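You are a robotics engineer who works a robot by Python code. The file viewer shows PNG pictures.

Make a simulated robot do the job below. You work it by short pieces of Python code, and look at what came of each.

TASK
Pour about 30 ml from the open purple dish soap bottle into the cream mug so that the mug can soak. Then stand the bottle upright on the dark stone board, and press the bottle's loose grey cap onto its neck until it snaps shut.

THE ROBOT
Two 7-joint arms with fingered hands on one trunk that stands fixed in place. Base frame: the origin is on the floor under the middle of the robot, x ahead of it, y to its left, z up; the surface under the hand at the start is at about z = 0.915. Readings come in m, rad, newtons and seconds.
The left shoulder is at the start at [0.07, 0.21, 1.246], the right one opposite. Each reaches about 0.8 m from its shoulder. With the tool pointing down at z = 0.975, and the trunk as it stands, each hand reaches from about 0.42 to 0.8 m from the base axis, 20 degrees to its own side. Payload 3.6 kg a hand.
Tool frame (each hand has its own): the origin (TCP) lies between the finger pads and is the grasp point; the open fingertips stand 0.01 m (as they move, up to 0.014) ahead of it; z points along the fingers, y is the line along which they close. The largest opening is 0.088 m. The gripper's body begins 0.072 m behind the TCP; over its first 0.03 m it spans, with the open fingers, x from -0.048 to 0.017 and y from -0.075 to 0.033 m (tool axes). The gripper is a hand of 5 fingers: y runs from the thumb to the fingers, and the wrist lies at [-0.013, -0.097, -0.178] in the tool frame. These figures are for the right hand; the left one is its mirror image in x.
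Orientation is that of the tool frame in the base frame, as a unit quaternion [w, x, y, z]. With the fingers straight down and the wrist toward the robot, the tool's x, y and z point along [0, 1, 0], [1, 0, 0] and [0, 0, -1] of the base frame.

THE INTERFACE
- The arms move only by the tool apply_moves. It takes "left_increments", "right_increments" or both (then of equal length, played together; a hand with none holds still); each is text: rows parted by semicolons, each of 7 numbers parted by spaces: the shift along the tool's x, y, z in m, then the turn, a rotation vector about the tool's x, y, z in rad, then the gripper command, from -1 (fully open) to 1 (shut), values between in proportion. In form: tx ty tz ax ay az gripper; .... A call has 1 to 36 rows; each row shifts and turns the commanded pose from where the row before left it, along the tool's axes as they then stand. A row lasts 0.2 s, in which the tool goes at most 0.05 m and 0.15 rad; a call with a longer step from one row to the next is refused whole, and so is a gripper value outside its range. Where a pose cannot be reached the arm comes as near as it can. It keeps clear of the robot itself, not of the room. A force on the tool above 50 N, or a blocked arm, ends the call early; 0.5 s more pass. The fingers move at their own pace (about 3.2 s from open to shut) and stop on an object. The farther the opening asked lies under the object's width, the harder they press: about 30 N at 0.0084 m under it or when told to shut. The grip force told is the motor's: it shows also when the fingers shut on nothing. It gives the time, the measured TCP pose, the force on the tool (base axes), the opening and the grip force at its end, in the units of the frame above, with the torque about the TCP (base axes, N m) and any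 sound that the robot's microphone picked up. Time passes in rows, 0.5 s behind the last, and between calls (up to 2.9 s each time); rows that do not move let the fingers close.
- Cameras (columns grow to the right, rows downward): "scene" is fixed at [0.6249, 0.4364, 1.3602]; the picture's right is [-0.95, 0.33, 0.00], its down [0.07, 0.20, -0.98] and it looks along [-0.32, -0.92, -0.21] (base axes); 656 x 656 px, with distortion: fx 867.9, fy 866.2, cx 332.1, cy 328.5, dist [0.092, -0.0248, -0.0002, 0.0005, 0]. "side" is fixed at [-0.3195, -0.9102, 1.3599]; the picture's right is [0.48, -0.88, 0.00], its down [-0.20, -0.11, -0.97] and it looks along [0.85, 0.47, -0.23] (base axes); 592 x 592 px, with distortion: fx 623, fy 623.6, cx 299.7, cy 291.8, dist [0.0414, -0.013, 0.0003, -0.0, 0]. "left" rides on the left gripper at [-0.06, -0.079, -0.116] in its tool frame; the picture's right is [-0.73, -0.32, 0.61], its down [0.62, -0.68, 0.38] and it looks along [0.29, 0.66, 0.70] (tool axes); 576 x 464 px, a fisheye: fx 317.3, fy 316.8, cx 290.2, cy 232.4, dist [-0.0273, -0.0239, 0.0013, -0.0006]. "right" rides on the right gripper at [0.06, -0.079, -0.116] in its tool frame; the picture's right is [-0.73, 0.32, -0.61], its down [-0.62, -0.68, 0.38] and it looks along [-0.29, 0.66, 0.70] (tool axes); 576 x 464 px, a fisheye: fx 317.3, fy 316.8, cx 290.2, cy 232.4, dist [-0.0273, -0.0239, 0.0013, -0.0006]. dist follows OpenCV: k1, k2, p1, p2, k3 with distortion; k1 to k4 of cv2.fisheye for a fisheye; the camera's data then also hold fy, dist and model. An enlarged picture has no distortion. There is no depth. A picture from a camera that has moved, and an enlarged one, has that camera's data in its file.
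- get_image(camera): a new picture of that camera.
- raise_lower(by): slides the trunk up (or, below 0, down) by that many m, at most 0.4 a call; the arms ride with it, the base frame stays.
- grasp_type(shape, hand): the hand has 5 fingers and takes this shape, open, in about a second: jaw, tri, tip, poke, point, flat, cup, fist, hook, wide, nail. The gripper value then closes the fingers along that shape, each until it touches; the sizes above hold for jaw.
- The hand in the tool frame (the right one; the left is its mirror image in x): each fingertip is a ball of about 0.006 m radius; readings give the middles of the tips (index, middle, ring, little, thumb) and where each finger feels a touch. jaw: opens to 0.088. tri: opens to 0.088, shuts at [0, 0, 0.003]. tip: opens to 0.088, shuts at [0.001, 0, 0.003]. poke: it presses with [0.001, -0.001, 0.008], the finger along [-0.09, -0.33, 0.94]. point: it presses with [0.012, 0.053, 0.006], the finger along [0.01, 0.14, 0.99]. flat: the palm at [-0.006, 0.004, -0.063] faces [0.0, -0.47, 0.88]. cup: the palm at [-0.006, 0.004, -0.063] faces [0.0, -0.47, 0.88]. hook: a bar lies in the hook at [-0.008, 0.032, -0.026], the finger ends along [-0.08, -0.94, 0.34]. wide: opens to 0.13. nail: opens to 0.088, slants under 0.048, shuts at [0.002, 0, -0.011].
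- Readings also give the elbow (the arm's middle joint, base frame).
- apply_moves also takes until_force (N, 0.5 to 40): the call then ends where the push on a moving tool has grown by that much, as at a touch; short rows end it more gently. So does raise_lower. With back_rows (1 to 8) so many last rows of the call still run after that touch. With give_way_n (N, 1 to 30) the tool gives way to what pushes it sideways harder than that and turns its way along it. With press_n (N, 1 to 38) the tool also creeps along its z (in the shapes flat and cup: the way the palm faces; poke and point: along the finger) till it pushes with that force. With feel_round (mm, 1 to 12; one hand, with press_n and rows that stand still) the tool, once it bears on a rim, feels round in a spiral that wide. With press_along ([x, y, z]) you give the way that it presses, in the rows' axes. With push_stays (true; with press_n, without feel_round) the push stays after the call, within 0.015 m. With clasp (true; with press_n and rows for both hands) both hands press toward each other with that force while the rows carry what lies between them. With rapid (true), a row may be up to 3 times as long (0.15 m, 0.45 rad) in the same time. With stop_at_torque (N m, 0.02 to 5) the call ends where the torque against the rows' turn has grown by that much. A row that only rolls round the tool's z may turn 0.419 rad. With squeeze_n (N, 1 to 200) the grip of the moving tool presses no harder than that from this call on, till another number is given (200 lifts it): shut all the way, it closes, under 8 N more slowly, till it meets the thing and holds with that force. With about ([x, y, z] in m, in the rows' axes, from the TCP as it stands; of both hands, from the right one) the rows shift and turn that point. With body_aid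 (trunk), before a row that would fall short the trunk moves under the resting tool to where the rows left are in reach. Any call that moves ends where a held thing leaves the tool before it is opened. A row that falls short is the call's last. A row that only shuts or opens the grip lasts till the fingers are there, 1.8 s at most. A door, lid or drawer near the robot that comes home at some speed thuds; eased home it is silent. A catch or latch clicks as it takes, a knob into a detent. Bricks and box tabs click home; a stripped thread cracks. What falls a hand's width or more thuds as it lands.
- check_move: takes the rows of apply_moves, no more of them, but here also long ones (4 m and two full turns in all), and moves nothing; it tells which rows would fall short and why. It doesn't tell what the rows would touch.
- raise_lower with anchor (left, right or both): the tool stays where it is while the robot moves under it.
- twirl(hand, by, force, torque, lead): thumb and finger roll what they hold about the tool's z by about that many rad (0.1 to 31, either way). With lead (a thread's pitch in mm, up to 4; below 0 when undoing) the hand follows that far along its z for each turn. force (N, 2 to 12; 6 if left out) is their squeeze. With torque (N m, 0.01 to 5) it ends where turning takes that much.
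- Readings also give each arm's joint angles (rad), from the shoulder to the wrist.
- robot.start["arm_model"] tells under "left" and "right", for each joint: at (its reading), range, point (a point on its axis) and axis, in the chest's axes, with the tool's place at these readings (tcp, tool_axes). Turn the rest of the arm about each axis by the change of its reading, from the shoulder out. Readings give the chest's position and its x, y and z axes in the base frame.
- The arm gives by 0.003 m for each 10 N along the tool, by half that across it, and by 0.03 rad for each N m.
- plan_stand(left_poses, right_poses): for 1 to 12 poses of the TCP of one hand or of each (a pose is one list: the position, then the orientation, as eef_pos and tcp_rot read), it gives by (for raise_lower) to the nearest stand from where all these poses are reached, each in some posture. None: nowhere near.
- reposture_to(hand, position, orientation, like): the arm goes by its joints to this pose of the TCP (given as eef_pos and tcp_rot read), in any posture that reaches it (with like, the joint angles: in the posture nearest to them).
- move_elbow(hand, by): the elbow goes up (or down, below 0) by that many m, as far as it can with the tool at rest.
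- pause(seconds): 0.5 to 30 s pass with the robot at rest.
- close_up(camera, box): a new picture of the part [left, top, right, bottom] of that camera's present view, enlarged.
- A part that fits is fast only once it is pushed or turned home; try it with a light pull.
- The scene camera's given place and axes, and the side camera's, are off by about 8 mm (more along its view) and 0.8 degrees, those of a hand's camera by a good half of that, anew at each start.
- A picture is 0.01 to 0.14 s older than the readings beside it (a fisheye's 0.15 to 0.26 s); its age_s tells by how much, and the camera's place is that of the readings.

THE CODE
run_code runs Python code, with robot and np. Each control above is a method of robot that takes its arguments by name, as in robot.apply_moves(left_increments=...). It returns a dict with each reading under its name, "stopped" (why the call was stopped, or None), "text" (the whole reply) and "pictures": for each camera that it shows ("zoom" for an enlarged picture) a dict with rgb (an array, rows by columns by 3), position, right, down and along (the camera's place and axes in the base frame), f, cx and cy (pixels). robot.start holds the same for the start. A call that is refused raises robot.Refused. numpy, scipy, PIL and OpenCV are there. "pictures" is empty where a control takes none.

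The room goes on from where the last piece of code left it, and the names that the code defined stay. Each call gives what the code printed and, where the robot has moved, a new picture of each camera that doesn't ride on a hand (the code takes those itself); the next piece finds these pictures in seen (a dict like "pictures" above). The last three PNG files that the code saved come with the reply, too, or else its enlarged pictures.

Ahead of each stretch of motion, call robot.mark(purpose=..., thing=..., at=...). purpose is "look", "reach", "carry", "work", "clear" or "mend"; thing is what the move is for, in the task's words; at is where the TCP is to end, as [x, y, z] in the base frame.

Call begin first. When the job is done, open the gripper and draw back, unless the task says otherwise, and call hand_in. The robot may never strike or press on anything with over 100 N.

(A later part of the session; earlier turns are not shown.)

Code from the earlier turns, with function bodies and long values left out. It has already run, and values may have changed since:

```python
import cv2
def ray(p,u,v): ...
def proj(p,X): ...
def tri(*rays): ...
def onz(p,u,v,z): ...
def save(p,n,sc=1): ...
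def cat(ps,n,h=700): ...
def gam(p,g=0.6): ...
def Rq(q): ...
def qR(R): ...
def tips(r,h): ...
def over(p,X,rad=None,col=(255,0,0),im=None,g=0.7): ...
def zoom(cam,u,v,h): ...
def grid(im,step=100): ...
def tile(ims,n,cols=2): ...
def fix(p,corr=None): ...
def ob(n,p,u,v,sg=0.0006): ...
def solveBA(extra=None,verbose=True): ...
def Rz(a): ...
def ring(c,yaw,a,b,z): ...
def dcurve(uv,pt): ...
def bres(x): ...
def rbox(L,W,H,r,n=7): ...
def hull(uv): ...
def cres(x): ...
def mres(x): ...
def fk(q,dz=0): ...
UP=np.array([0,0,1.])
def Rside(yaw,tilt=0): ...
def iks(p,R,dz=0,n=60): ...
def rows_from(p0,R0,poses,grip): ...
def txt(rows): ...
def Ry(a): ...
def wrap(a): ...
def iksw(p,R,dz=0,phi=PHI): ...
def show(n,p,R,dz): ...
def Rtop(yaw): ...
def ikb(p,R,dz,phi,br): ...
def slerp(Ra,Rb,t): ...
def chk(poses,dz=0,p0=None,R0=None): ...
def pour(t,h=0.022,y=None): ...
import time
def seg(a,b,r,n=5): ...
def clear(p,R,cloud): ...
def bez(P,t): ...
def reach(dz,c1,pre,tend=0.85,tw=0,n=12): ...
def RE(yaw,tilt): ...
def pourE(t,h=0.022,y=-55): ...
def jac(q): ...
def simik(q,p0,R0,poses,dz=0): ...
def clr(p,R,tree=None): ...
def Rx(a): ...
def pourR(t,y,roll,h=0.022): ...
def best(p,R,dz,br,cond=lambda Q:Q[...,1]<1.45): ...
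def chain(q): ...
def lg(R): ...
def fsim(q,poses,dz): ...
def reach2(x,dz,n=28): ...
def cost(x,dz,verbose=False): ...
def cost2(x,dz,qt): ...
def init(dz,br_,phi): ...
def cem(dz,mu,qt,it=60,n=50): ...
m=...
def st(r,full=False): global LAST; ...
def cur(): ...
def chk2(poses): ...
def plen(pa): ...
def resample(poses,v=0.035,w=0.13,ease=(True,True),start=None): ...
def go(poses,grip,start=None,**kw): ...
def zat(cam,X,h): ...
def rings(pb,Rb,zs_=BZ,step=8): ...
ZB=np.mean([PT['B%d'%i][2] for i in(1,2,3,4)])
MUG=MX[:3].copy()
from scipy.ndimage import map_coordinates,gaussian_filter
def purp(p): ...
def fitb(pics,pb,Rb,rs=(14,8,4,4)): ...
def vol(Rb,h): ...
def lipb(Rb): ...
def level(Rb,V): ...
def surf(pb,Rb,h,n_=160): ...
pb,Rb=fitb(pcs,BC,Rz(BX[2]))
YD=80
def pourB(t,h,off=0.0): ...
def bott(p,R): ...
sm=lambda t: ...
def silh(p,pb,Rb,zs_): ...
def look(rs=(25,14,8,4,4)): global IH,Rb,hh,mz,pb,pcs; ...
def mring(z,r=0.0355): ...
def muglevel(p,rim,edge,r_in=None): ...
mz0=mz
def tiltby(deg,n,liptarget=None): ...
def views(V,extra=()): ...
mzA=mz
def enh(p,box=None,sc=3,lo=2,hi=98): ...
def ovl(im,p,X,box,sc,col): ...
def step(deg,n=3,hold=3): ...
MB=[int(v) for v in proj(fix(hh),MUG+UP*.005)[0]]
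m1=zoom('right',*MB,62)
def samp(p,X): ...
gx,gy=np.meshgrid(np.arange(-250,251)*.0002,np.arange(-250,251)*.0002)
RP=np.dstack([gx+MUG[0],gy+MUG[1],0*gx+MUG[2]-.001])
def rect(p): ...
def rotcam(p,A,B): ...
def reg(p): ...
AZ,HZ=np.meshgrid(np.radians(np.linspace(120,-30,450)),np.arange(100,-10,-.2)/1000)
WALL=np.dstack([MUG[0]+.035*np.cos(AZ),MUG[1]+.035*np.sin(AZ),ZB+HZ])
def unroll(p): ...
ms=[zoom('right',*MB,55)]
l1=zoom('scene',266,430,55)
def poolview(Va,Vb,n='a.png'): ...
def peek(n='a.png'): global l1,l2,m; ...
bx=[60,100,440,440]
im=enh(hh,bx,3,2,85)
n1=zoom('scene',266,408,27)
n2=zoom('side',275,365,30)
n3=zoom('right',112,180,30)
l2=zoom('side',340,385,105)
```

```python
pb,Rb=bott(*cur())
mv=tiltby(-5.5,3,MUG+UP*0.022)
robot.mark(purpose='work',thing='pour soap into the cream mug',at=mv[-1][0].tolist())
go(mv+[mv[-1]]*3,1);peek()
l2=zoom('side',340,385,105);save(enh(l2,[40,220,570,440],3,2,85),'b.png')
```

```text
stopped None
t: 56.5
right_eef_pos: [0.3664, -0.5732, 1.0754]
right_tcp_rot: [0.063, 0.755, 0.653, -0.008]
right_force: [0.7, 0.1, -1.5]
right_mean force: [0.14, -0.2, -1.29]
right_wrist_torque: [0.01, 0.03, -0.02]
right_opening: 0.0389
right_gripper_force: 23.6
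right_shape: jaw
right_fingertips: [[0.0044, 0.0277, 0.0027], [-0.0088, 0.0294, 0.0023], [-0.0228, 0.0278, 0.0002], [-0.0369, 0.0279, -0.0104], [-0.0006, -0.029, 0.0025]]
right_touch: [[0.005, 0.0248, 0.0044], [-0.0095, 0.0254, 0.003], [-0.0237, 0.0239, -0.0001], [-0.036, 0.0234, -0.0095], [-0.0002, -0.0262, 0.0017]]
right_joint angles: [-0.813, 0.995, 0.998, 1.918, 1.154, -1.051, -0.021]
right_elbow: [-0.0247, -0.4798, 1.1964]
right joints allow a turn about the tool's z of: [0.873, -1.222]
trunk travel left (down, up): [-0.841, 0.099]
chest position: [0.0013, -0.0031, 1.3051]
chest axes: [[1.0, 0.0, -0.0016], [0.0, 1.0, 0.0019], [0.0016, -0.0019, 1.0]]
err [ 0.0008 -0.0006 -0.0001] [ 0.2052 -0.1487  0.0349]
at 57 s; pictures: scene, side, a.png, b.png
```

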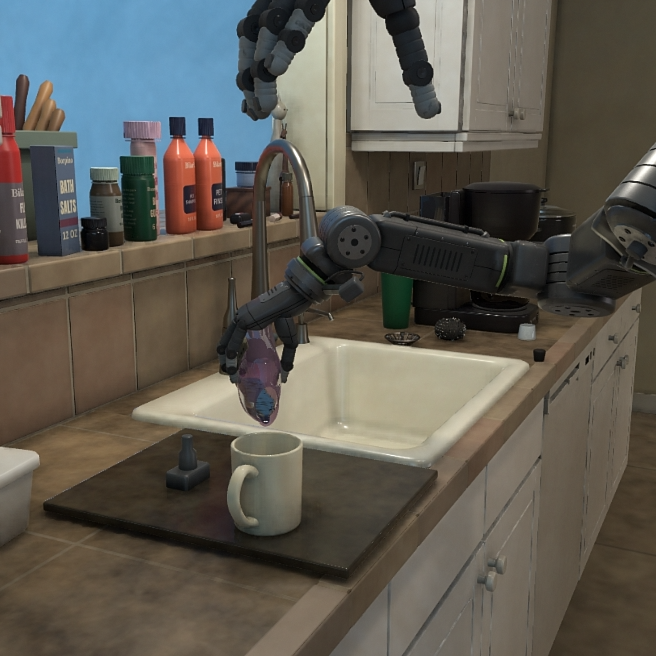

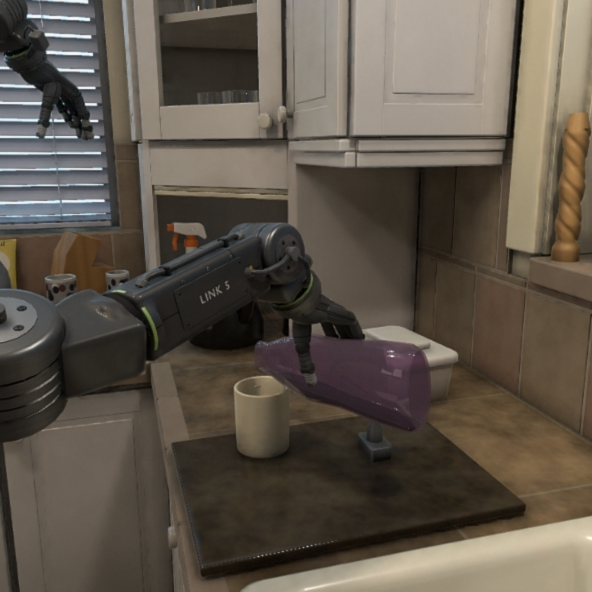

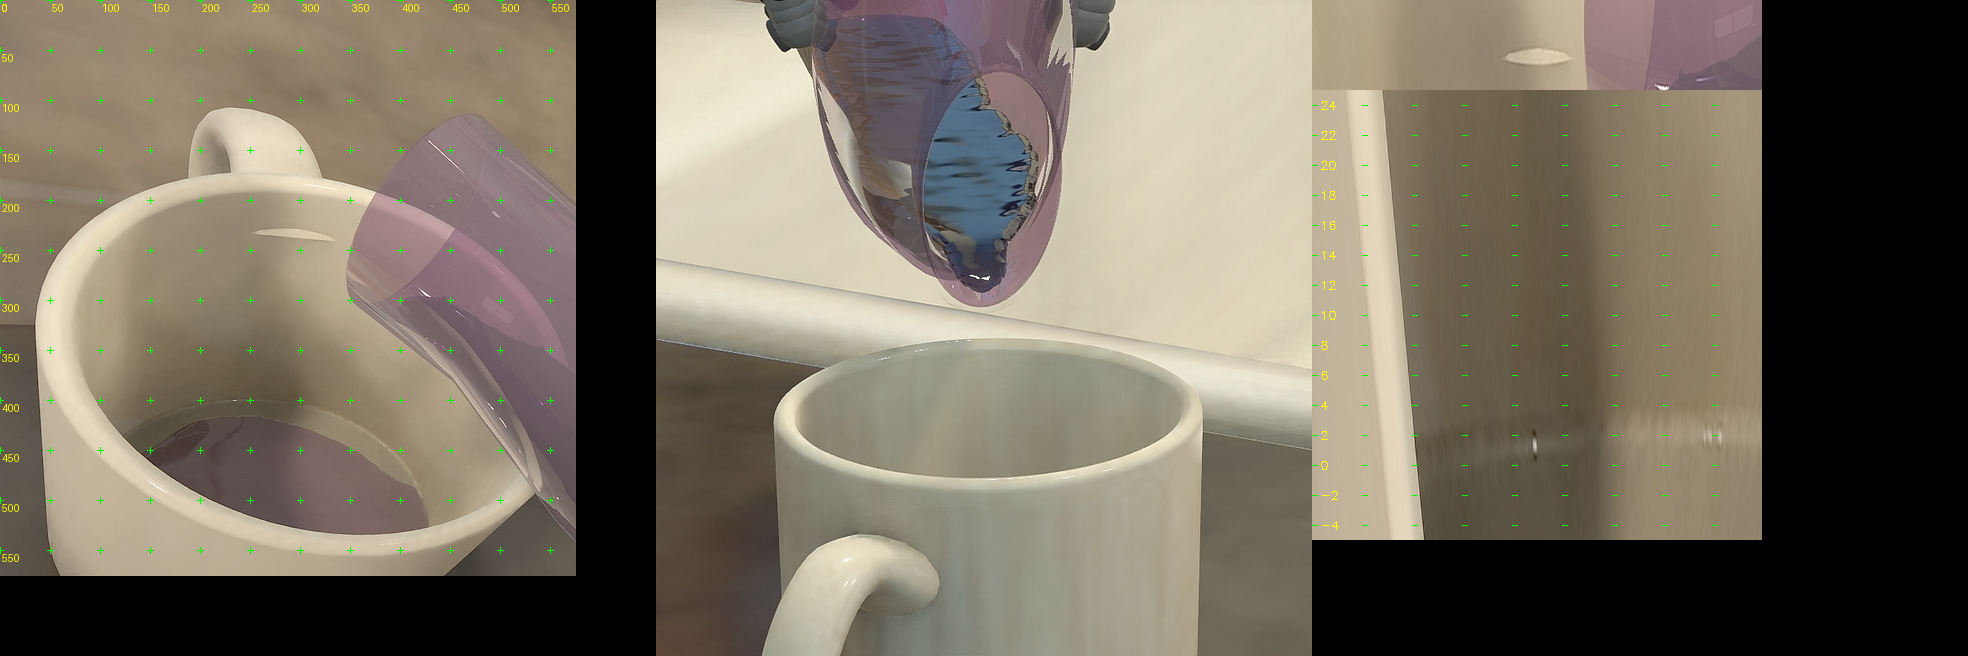

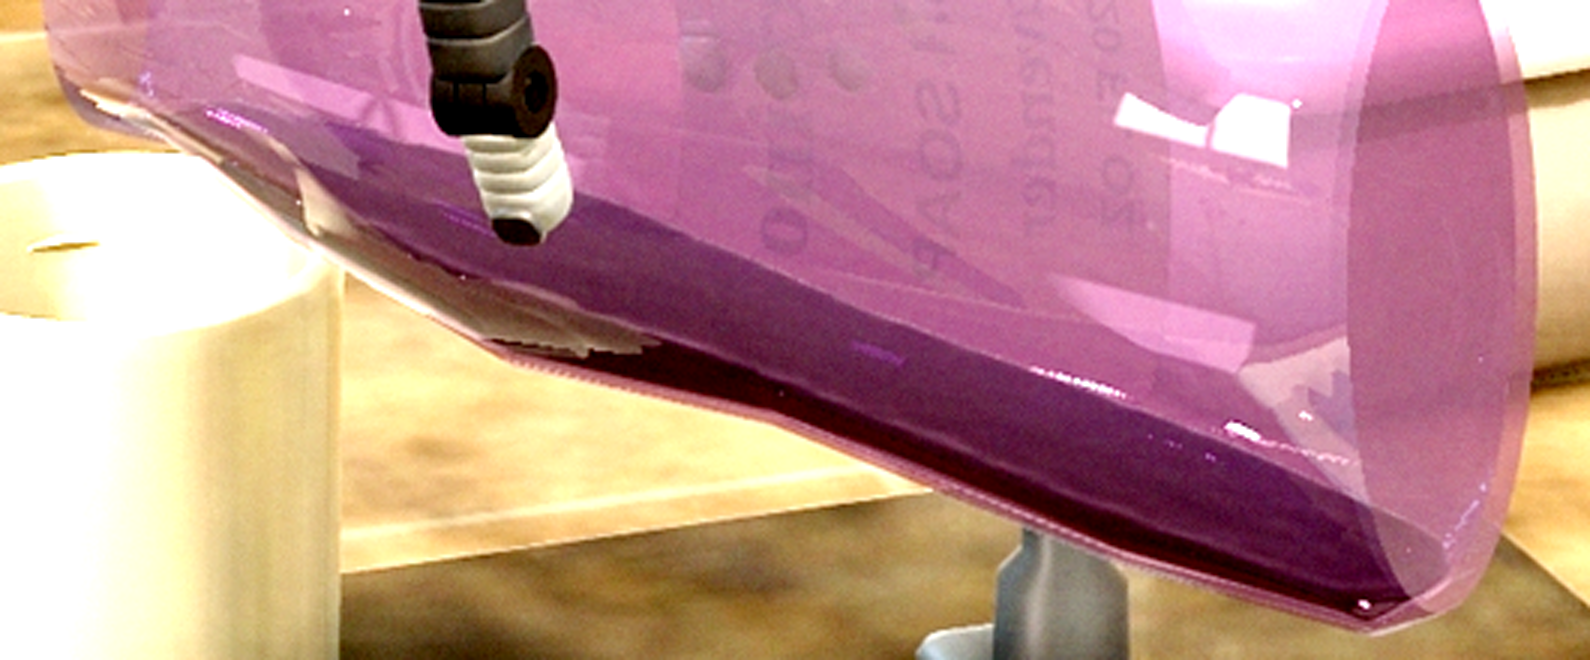

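```python
r=robot.pause(seconds=1.0);LAST=r;print(r['t'],r['right_mean force'],r['right_tcp_rot'],r['right_eef_pos']);peek()
l2=zoom('side',340,385,105);save(enh(l2,[40,220,570,440],3,2,85),'b.png');print(m['age_s'],l1['age_s'])
```

```text
57.5 [0.21, 0.03, -1.16] [0.063, 0.755, 0.653, -0.008] [0.3664, -0.5732, 1.0754]
0.241 0.116
at 60 s; pictures: scene, side, a.png, b.png
```

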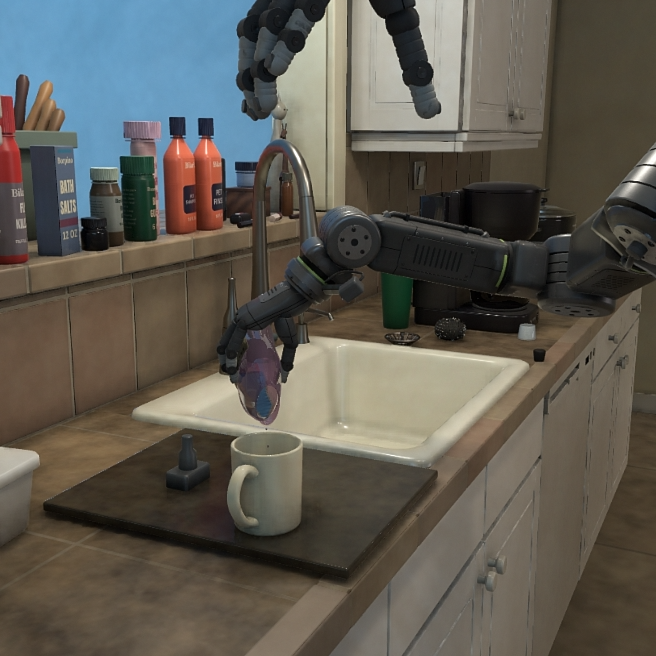

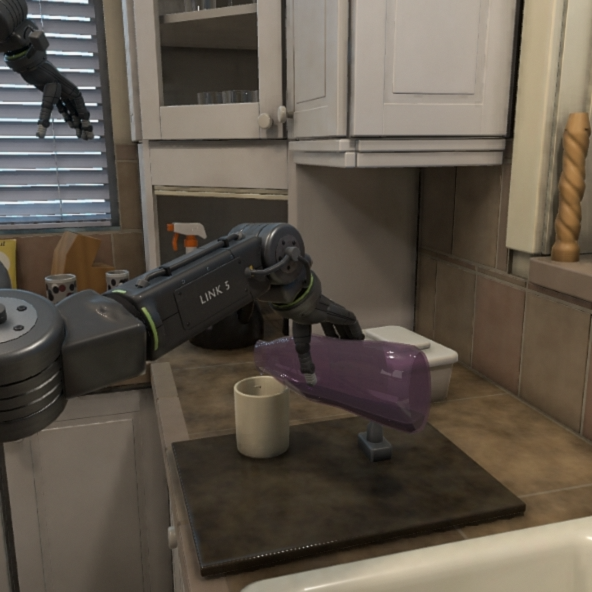

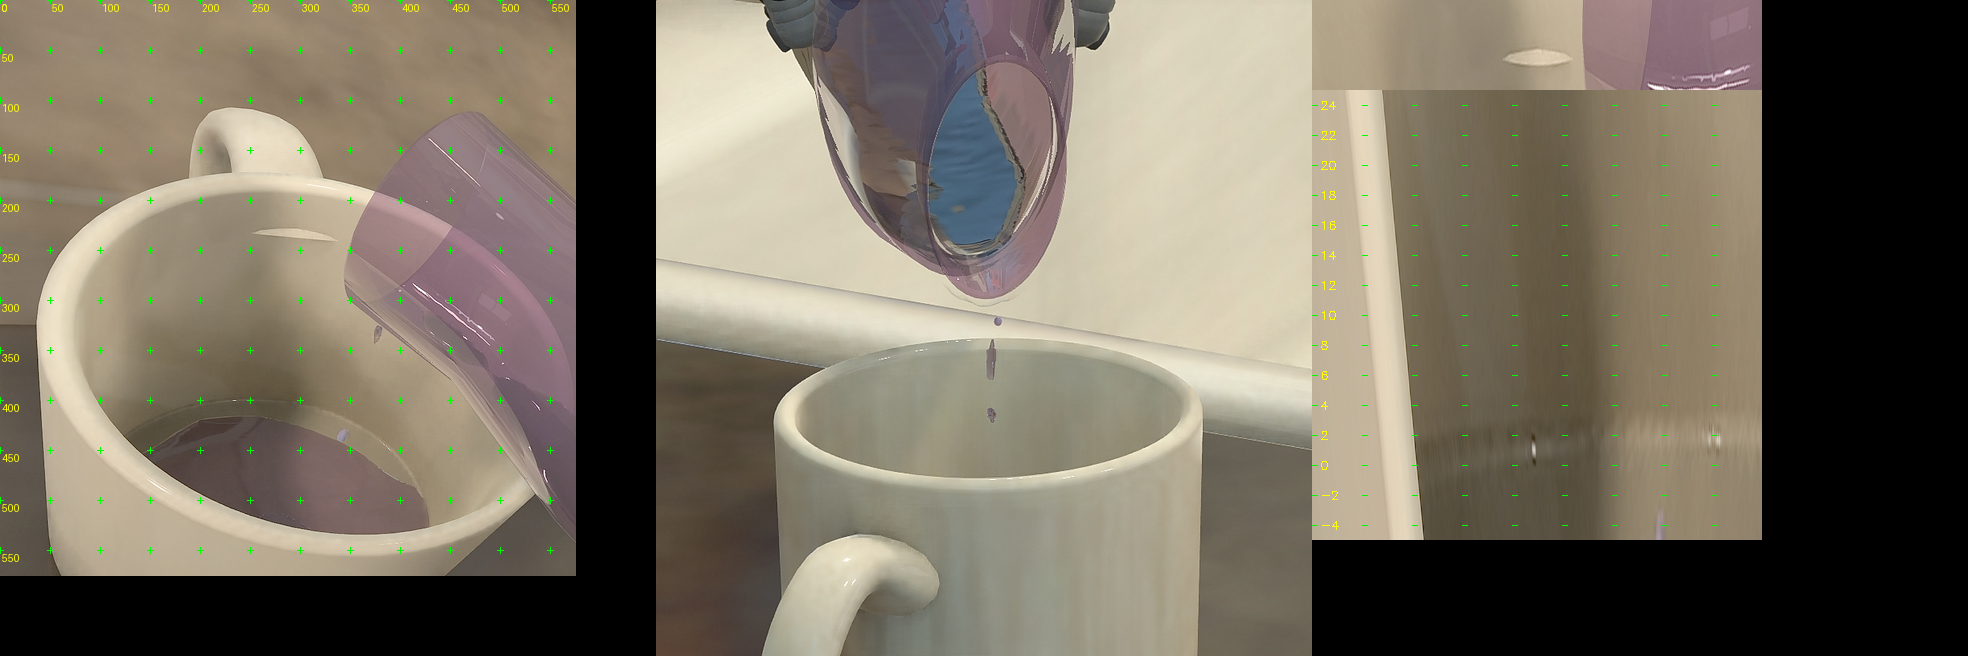

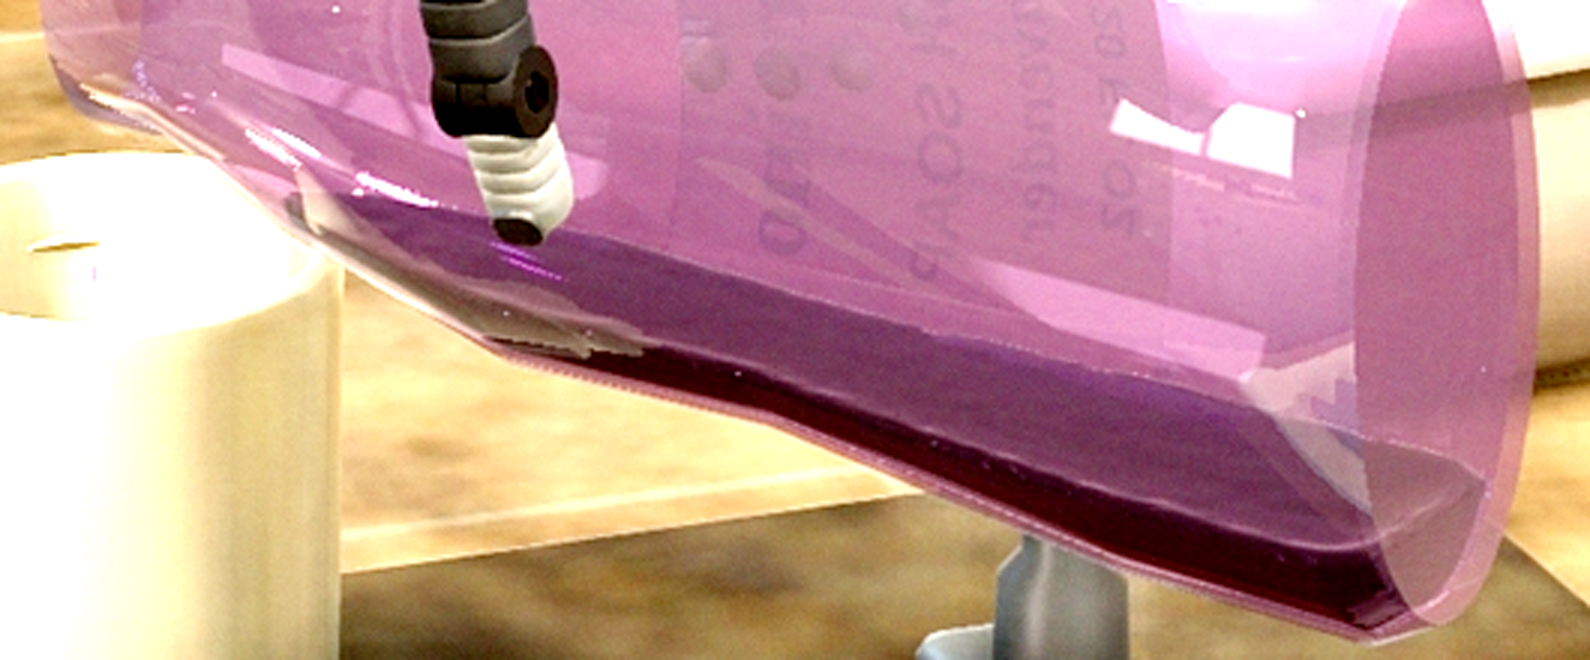

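```python
def wallim(p): return samp(reg(p)[0],WALL).astype(np.float32)
TM=wallim(mzA)[40+30:40+64,180:272].mean(2)
def reg2(p):
    q=fix(p)
    try: q=reg(p)[0]
    except Exception as e: print('ecc failed')
    for it in range(3):
        w=samp(q,WALL).astype(np.float32).mean(2);c=cv2.matchTemplate(w[40:150,160:292],TM,cv2.TM_CCOEFF_NORMED);j,i=np.unravel_index(c.argmax(),c.shape)
        j=min(max(j,1),c.shape[0]-2);dj=.5*(c[j-1,i]-c[j+1,i])/(c[j-1,i]-2*c[j,i]+c[j+1,i])
        A=WALL[87+j-30,226+i-20]-UP*dj*.0002;q=rotcam(q,A,WALL[87,226])
    return q,c.max()
def gauge(p):
    q,c=reg2(p);w=samp(q,WALL).astype(float)+4
    f=gaussian_filter(np.log(w[...,2])-np.log(w[...,1]),(1,3));zs_=[]
    for x in range(170,330,10):
        col=f[350:,x];base=np.median(col[:40]);k=np.where(col>base+0.16)[0]
        k=[i for i in k if (col[i:i+25]>base+0.12).all()]
        zs_.append(HZ[350+k[0],0]*1000 if len(k) else -10)
    g_=gaussian_filter(w[440:520,310:340].mean((1,2)),2);hp=g_-gaussian_filter(g_,10)
    return np.median(zs_),HZ[440+hp.argmax(),0]*1000,c
reg1=reg
def unroll(p):
    q,cc=reg2(p);im=gam(samp(q,WALL),.6);im=np.vstack([im[40:130],cv2.resize(im[375:525],None,fx=1,fy=3,interpolation=cv2.INTER_CUBIC)]).copy()
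    for z in range(-4,25,2):
        y=90+int((25-z)*15)
        for x in range(0,450,50): cv2.line(im,(x,y),(x+5,y),(0,255,0))
        cv2.putText(im,str(z),(8,y+4),0,.4,(255,255,0))
    return im
t0=time.time()
for q in(mz0,mzA,m1,ms[0],ms[1],mz,m): print(np.round(gauge(q),2))
print(time.time()-t0)
tile([unroll(q) for q in(mzA,ms[1],mz,m)],'a.png',4)
FP=np.dstack([gx+MUG[0],gy+MUG[1],0*gx+ZB+.007])
tile([gam(samp(reg2(q)[0],X))[::-1] for X in(RP,FP) for q in(mzA,mz,m)],'b.png',3)
```

```text
[-10.    7.4   0.9]
[-10.   5.   1.]
[-10.     5.4    0.97]
[-5.8   6.4   0.97]
[-6.1   6.2   0.96]
[-6.5   6.8   0.95]
[-6.6   5.8   0.98]
1.9594554901123047
at 60 s; pictures: a.png, b.png
```

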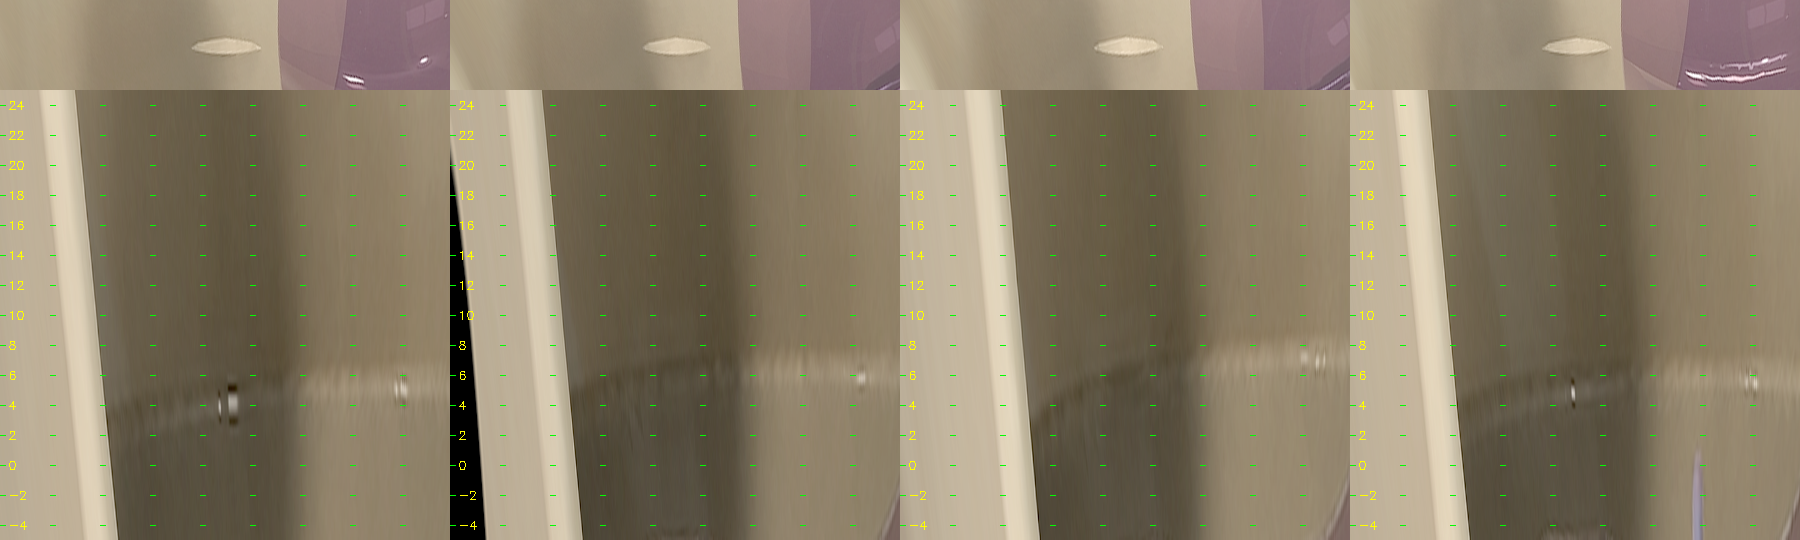

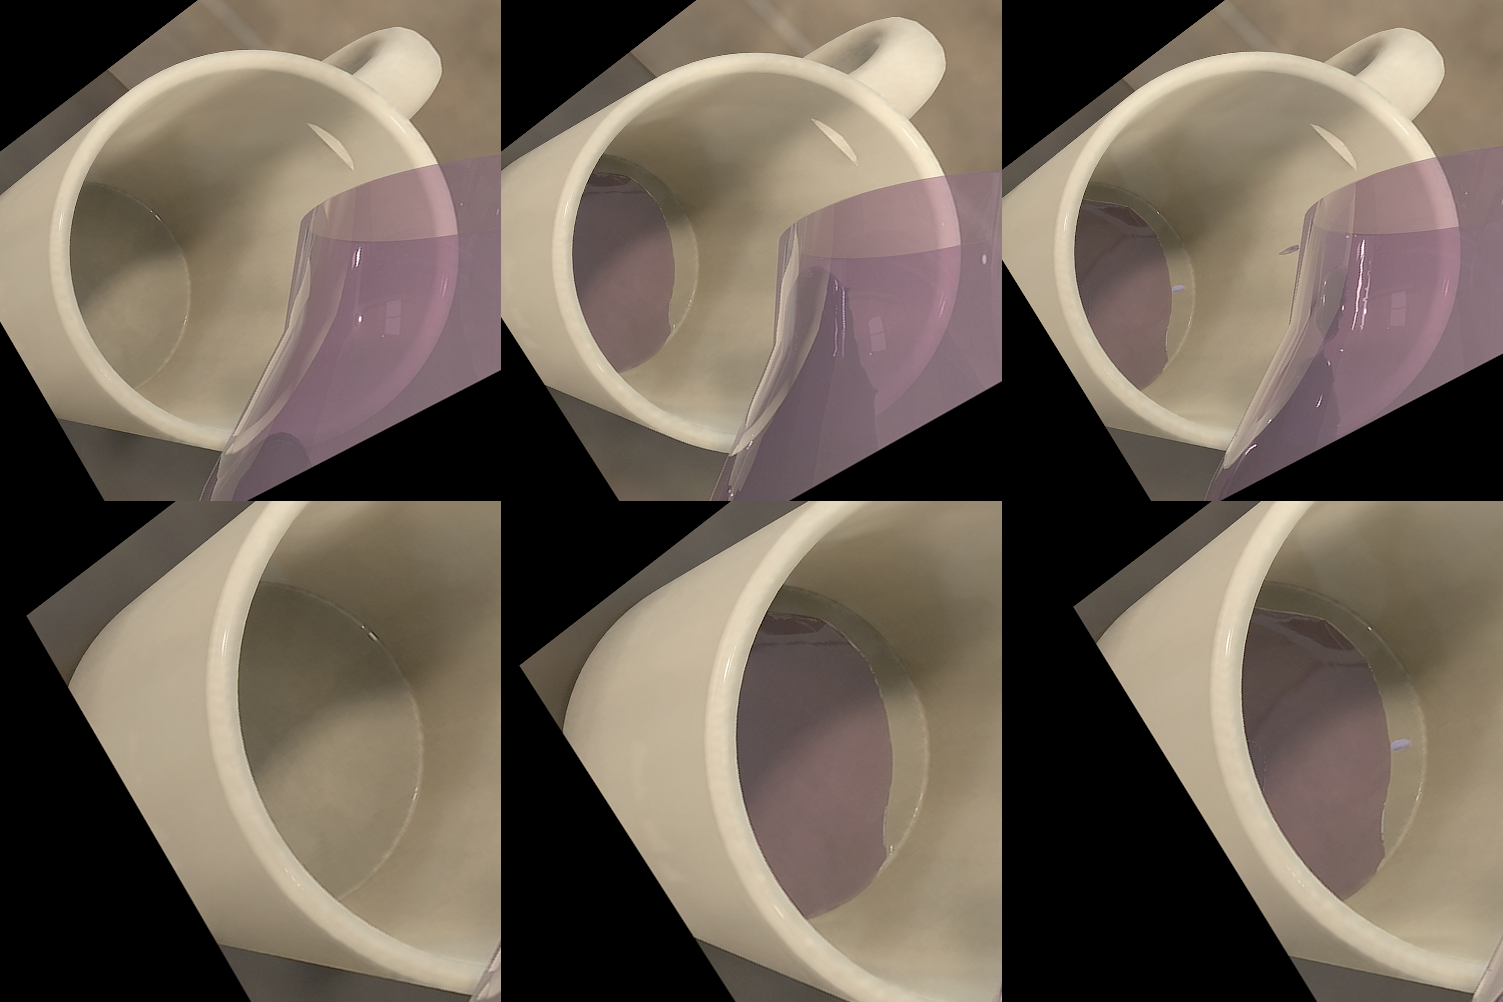

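```python
D_=Rz(np.radians(YD))[:,0]
def tipback():
    global pb,Rb
    pb,Rb=bott(*cur());mv=tiltby(-12,3,MUG+UP*0.031+D_*.004)
    go(mv+[mv[-1]]*5,1)
pb,Rb=bott(*cur());t_=np.degrees(np.arccos(Rb[2,2]));print(t_)
mv=tiltby(98.9-t_,6,MUG+UP*0.021+D_*.003)
robot.mark(purpose='work',thing='pour soap into the cream mug',at=mv[-1][0].tolist())
go(mv,1)
seq=[];G_=[];t0=time.time()
for k in range(14):
    m=zoom('right',*MB,58);seq.append(m);z_,fl,c=gauge(m);G_.append(z_);print(k,round(time.time()-t0,1),round(z_,1),round(fl,1),round(c,2))
    rate=min(2.0,z_-max(G_[-2],8.0)) if k else 0
    if z_>9 and z_+1.6*max(rate,0)+0.2>=13.3: print('enough');tipback();break
    if k>=3 and np.ptp(G_[-3:])<0.15: print('no change');break
tile([cv2.resize(gam(q),None,fx=.7,fy=.7) for q in seq],'a.png',5)
m=zoom('right',*proj(fix(dict(robot.get_image(camera='right')['pictures']['right'],cam='right')),MUG+UP*.005)[0],60);print(gauge(m))
tile([gam(m),unroll(seq[-1]),unroll(m)],'b.png',3)
```

```text
92.38367285710122
stopped None
t: 62.3
right_eef_pos: [0.3667, -0.5665, 1.0852]
right_tcp_rot: [0.097, 0.751, 0.652, -0.052]
right_force: [0.2, -0.9, -1.9]
right_wrist_torque: [0.07, -0.02, 0.02]
right_opening: 0.0389
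right_gripper_force: 23.8
right_shape: jaw
right_fingertips: [[0.0044, 0.0277, 0.0027], [-0.0088, 0.0294, 0.0023], [-0.0228, 0.0278, 0.0002], [-0.0369, 0.0279, -0.0104], [-0.0006, -0.029, 0.0025]]
right_touch: [[0.0048, 0.0242, 0.0043], [-0.0093, 0.0245, 0.0035], [-0.0228, 0.0248, 0.0], [-0.0361, 0.0242, -0.0097], [-0.0003, -0.0264, 0.0022]]
right_joint angles: [-0.833, 1.007, 1.005, 2.007, 1.021, -1.091, 0.051]
right_elbow: [-0.0251, -0.4843, 1.1971]
right joints allow a turn about the tool's z of: [0.698, -1.222]
trunk travel left (down, up): [-0.841, 0.099]
chest position: [0.0013, -0.0031, 1.3051]
chest axes: [[1.0, 0.0, -0.0016], [0.0, 1.0, 0.0019], [0.0016, -0.0019, 1.0]]
err [-0.     -0.0004 -0.0015] [ 0.1657  0.1863 -0.0857]
0 4.4 -10.0 5.4 0.96
1 11.5 -9.1 5.6 0.96
2 20.4 -8.8 5.6 0.96
3 30.0 3.1 5.4 0.95
4 36.6 8.4 10.0 0.96
5 37.4 8.5 10.0 0.96
6 38.3 8.5 10.0 0.96
no change
(np.float64(8.4999999999987), np.float64(9.999999999998721), np.float32(0.9549164))
at 66 s; pictures: scene, side, b.png
```

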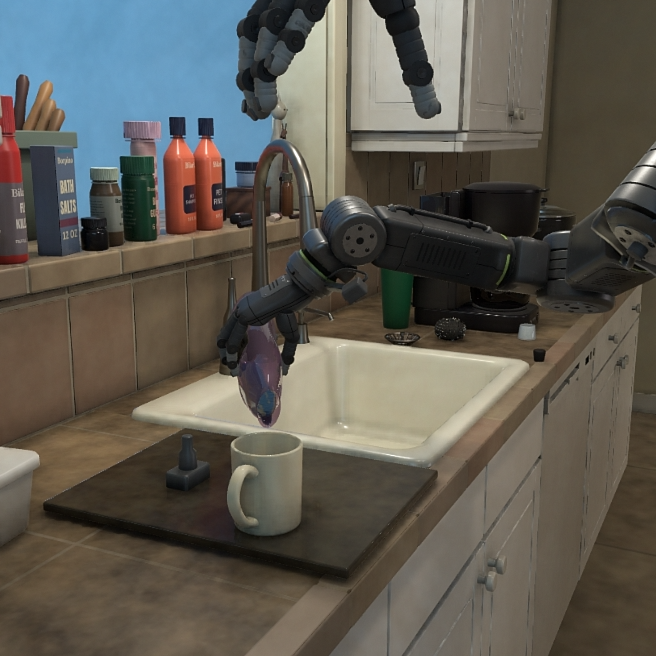

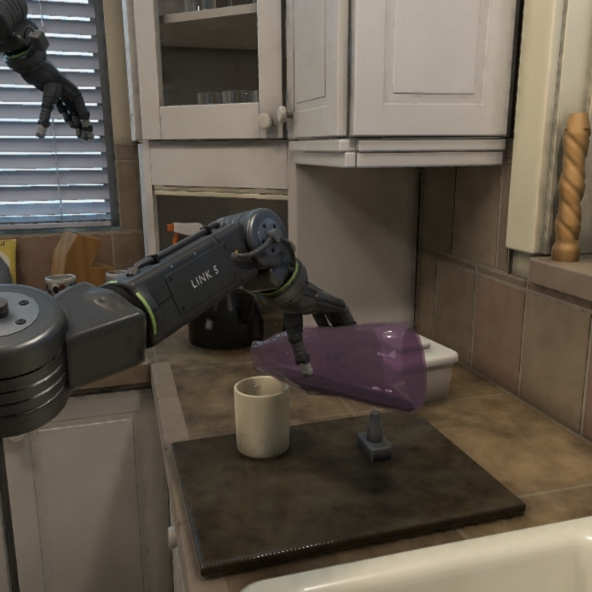

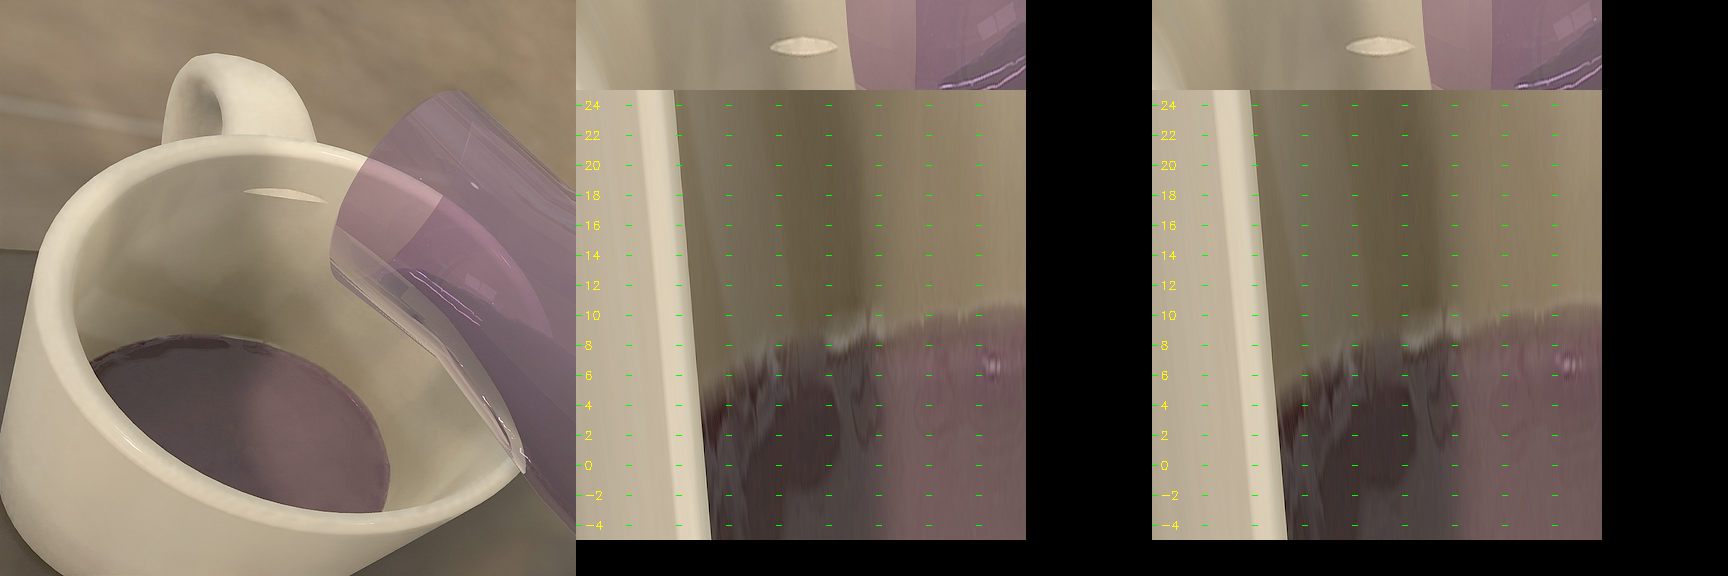

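```python
tile([gam(q) for q in seq[:6]],'c.png',3)
look((10,6,4,4));poolview(70,50,'d.png')
l1=zoom('scene',266,430,55);n3=zoom('right',66,205,32);tile([gam(l1,.8),gam(n3,.6)],'e.png')
```

```text
fit n [98, 134, 80] med px 0.5
shift [-0.0002  0.0013  0.0009] [ 0.2846  0.611  -0.1155]
tilt 98.59 lip-mug [0.0003 0.0042 0.0214] holds 11.7 in hand [ 1.3114  3.0424 -0.4653]
at 66 s; pictures: c.png, d.png, e.png
```

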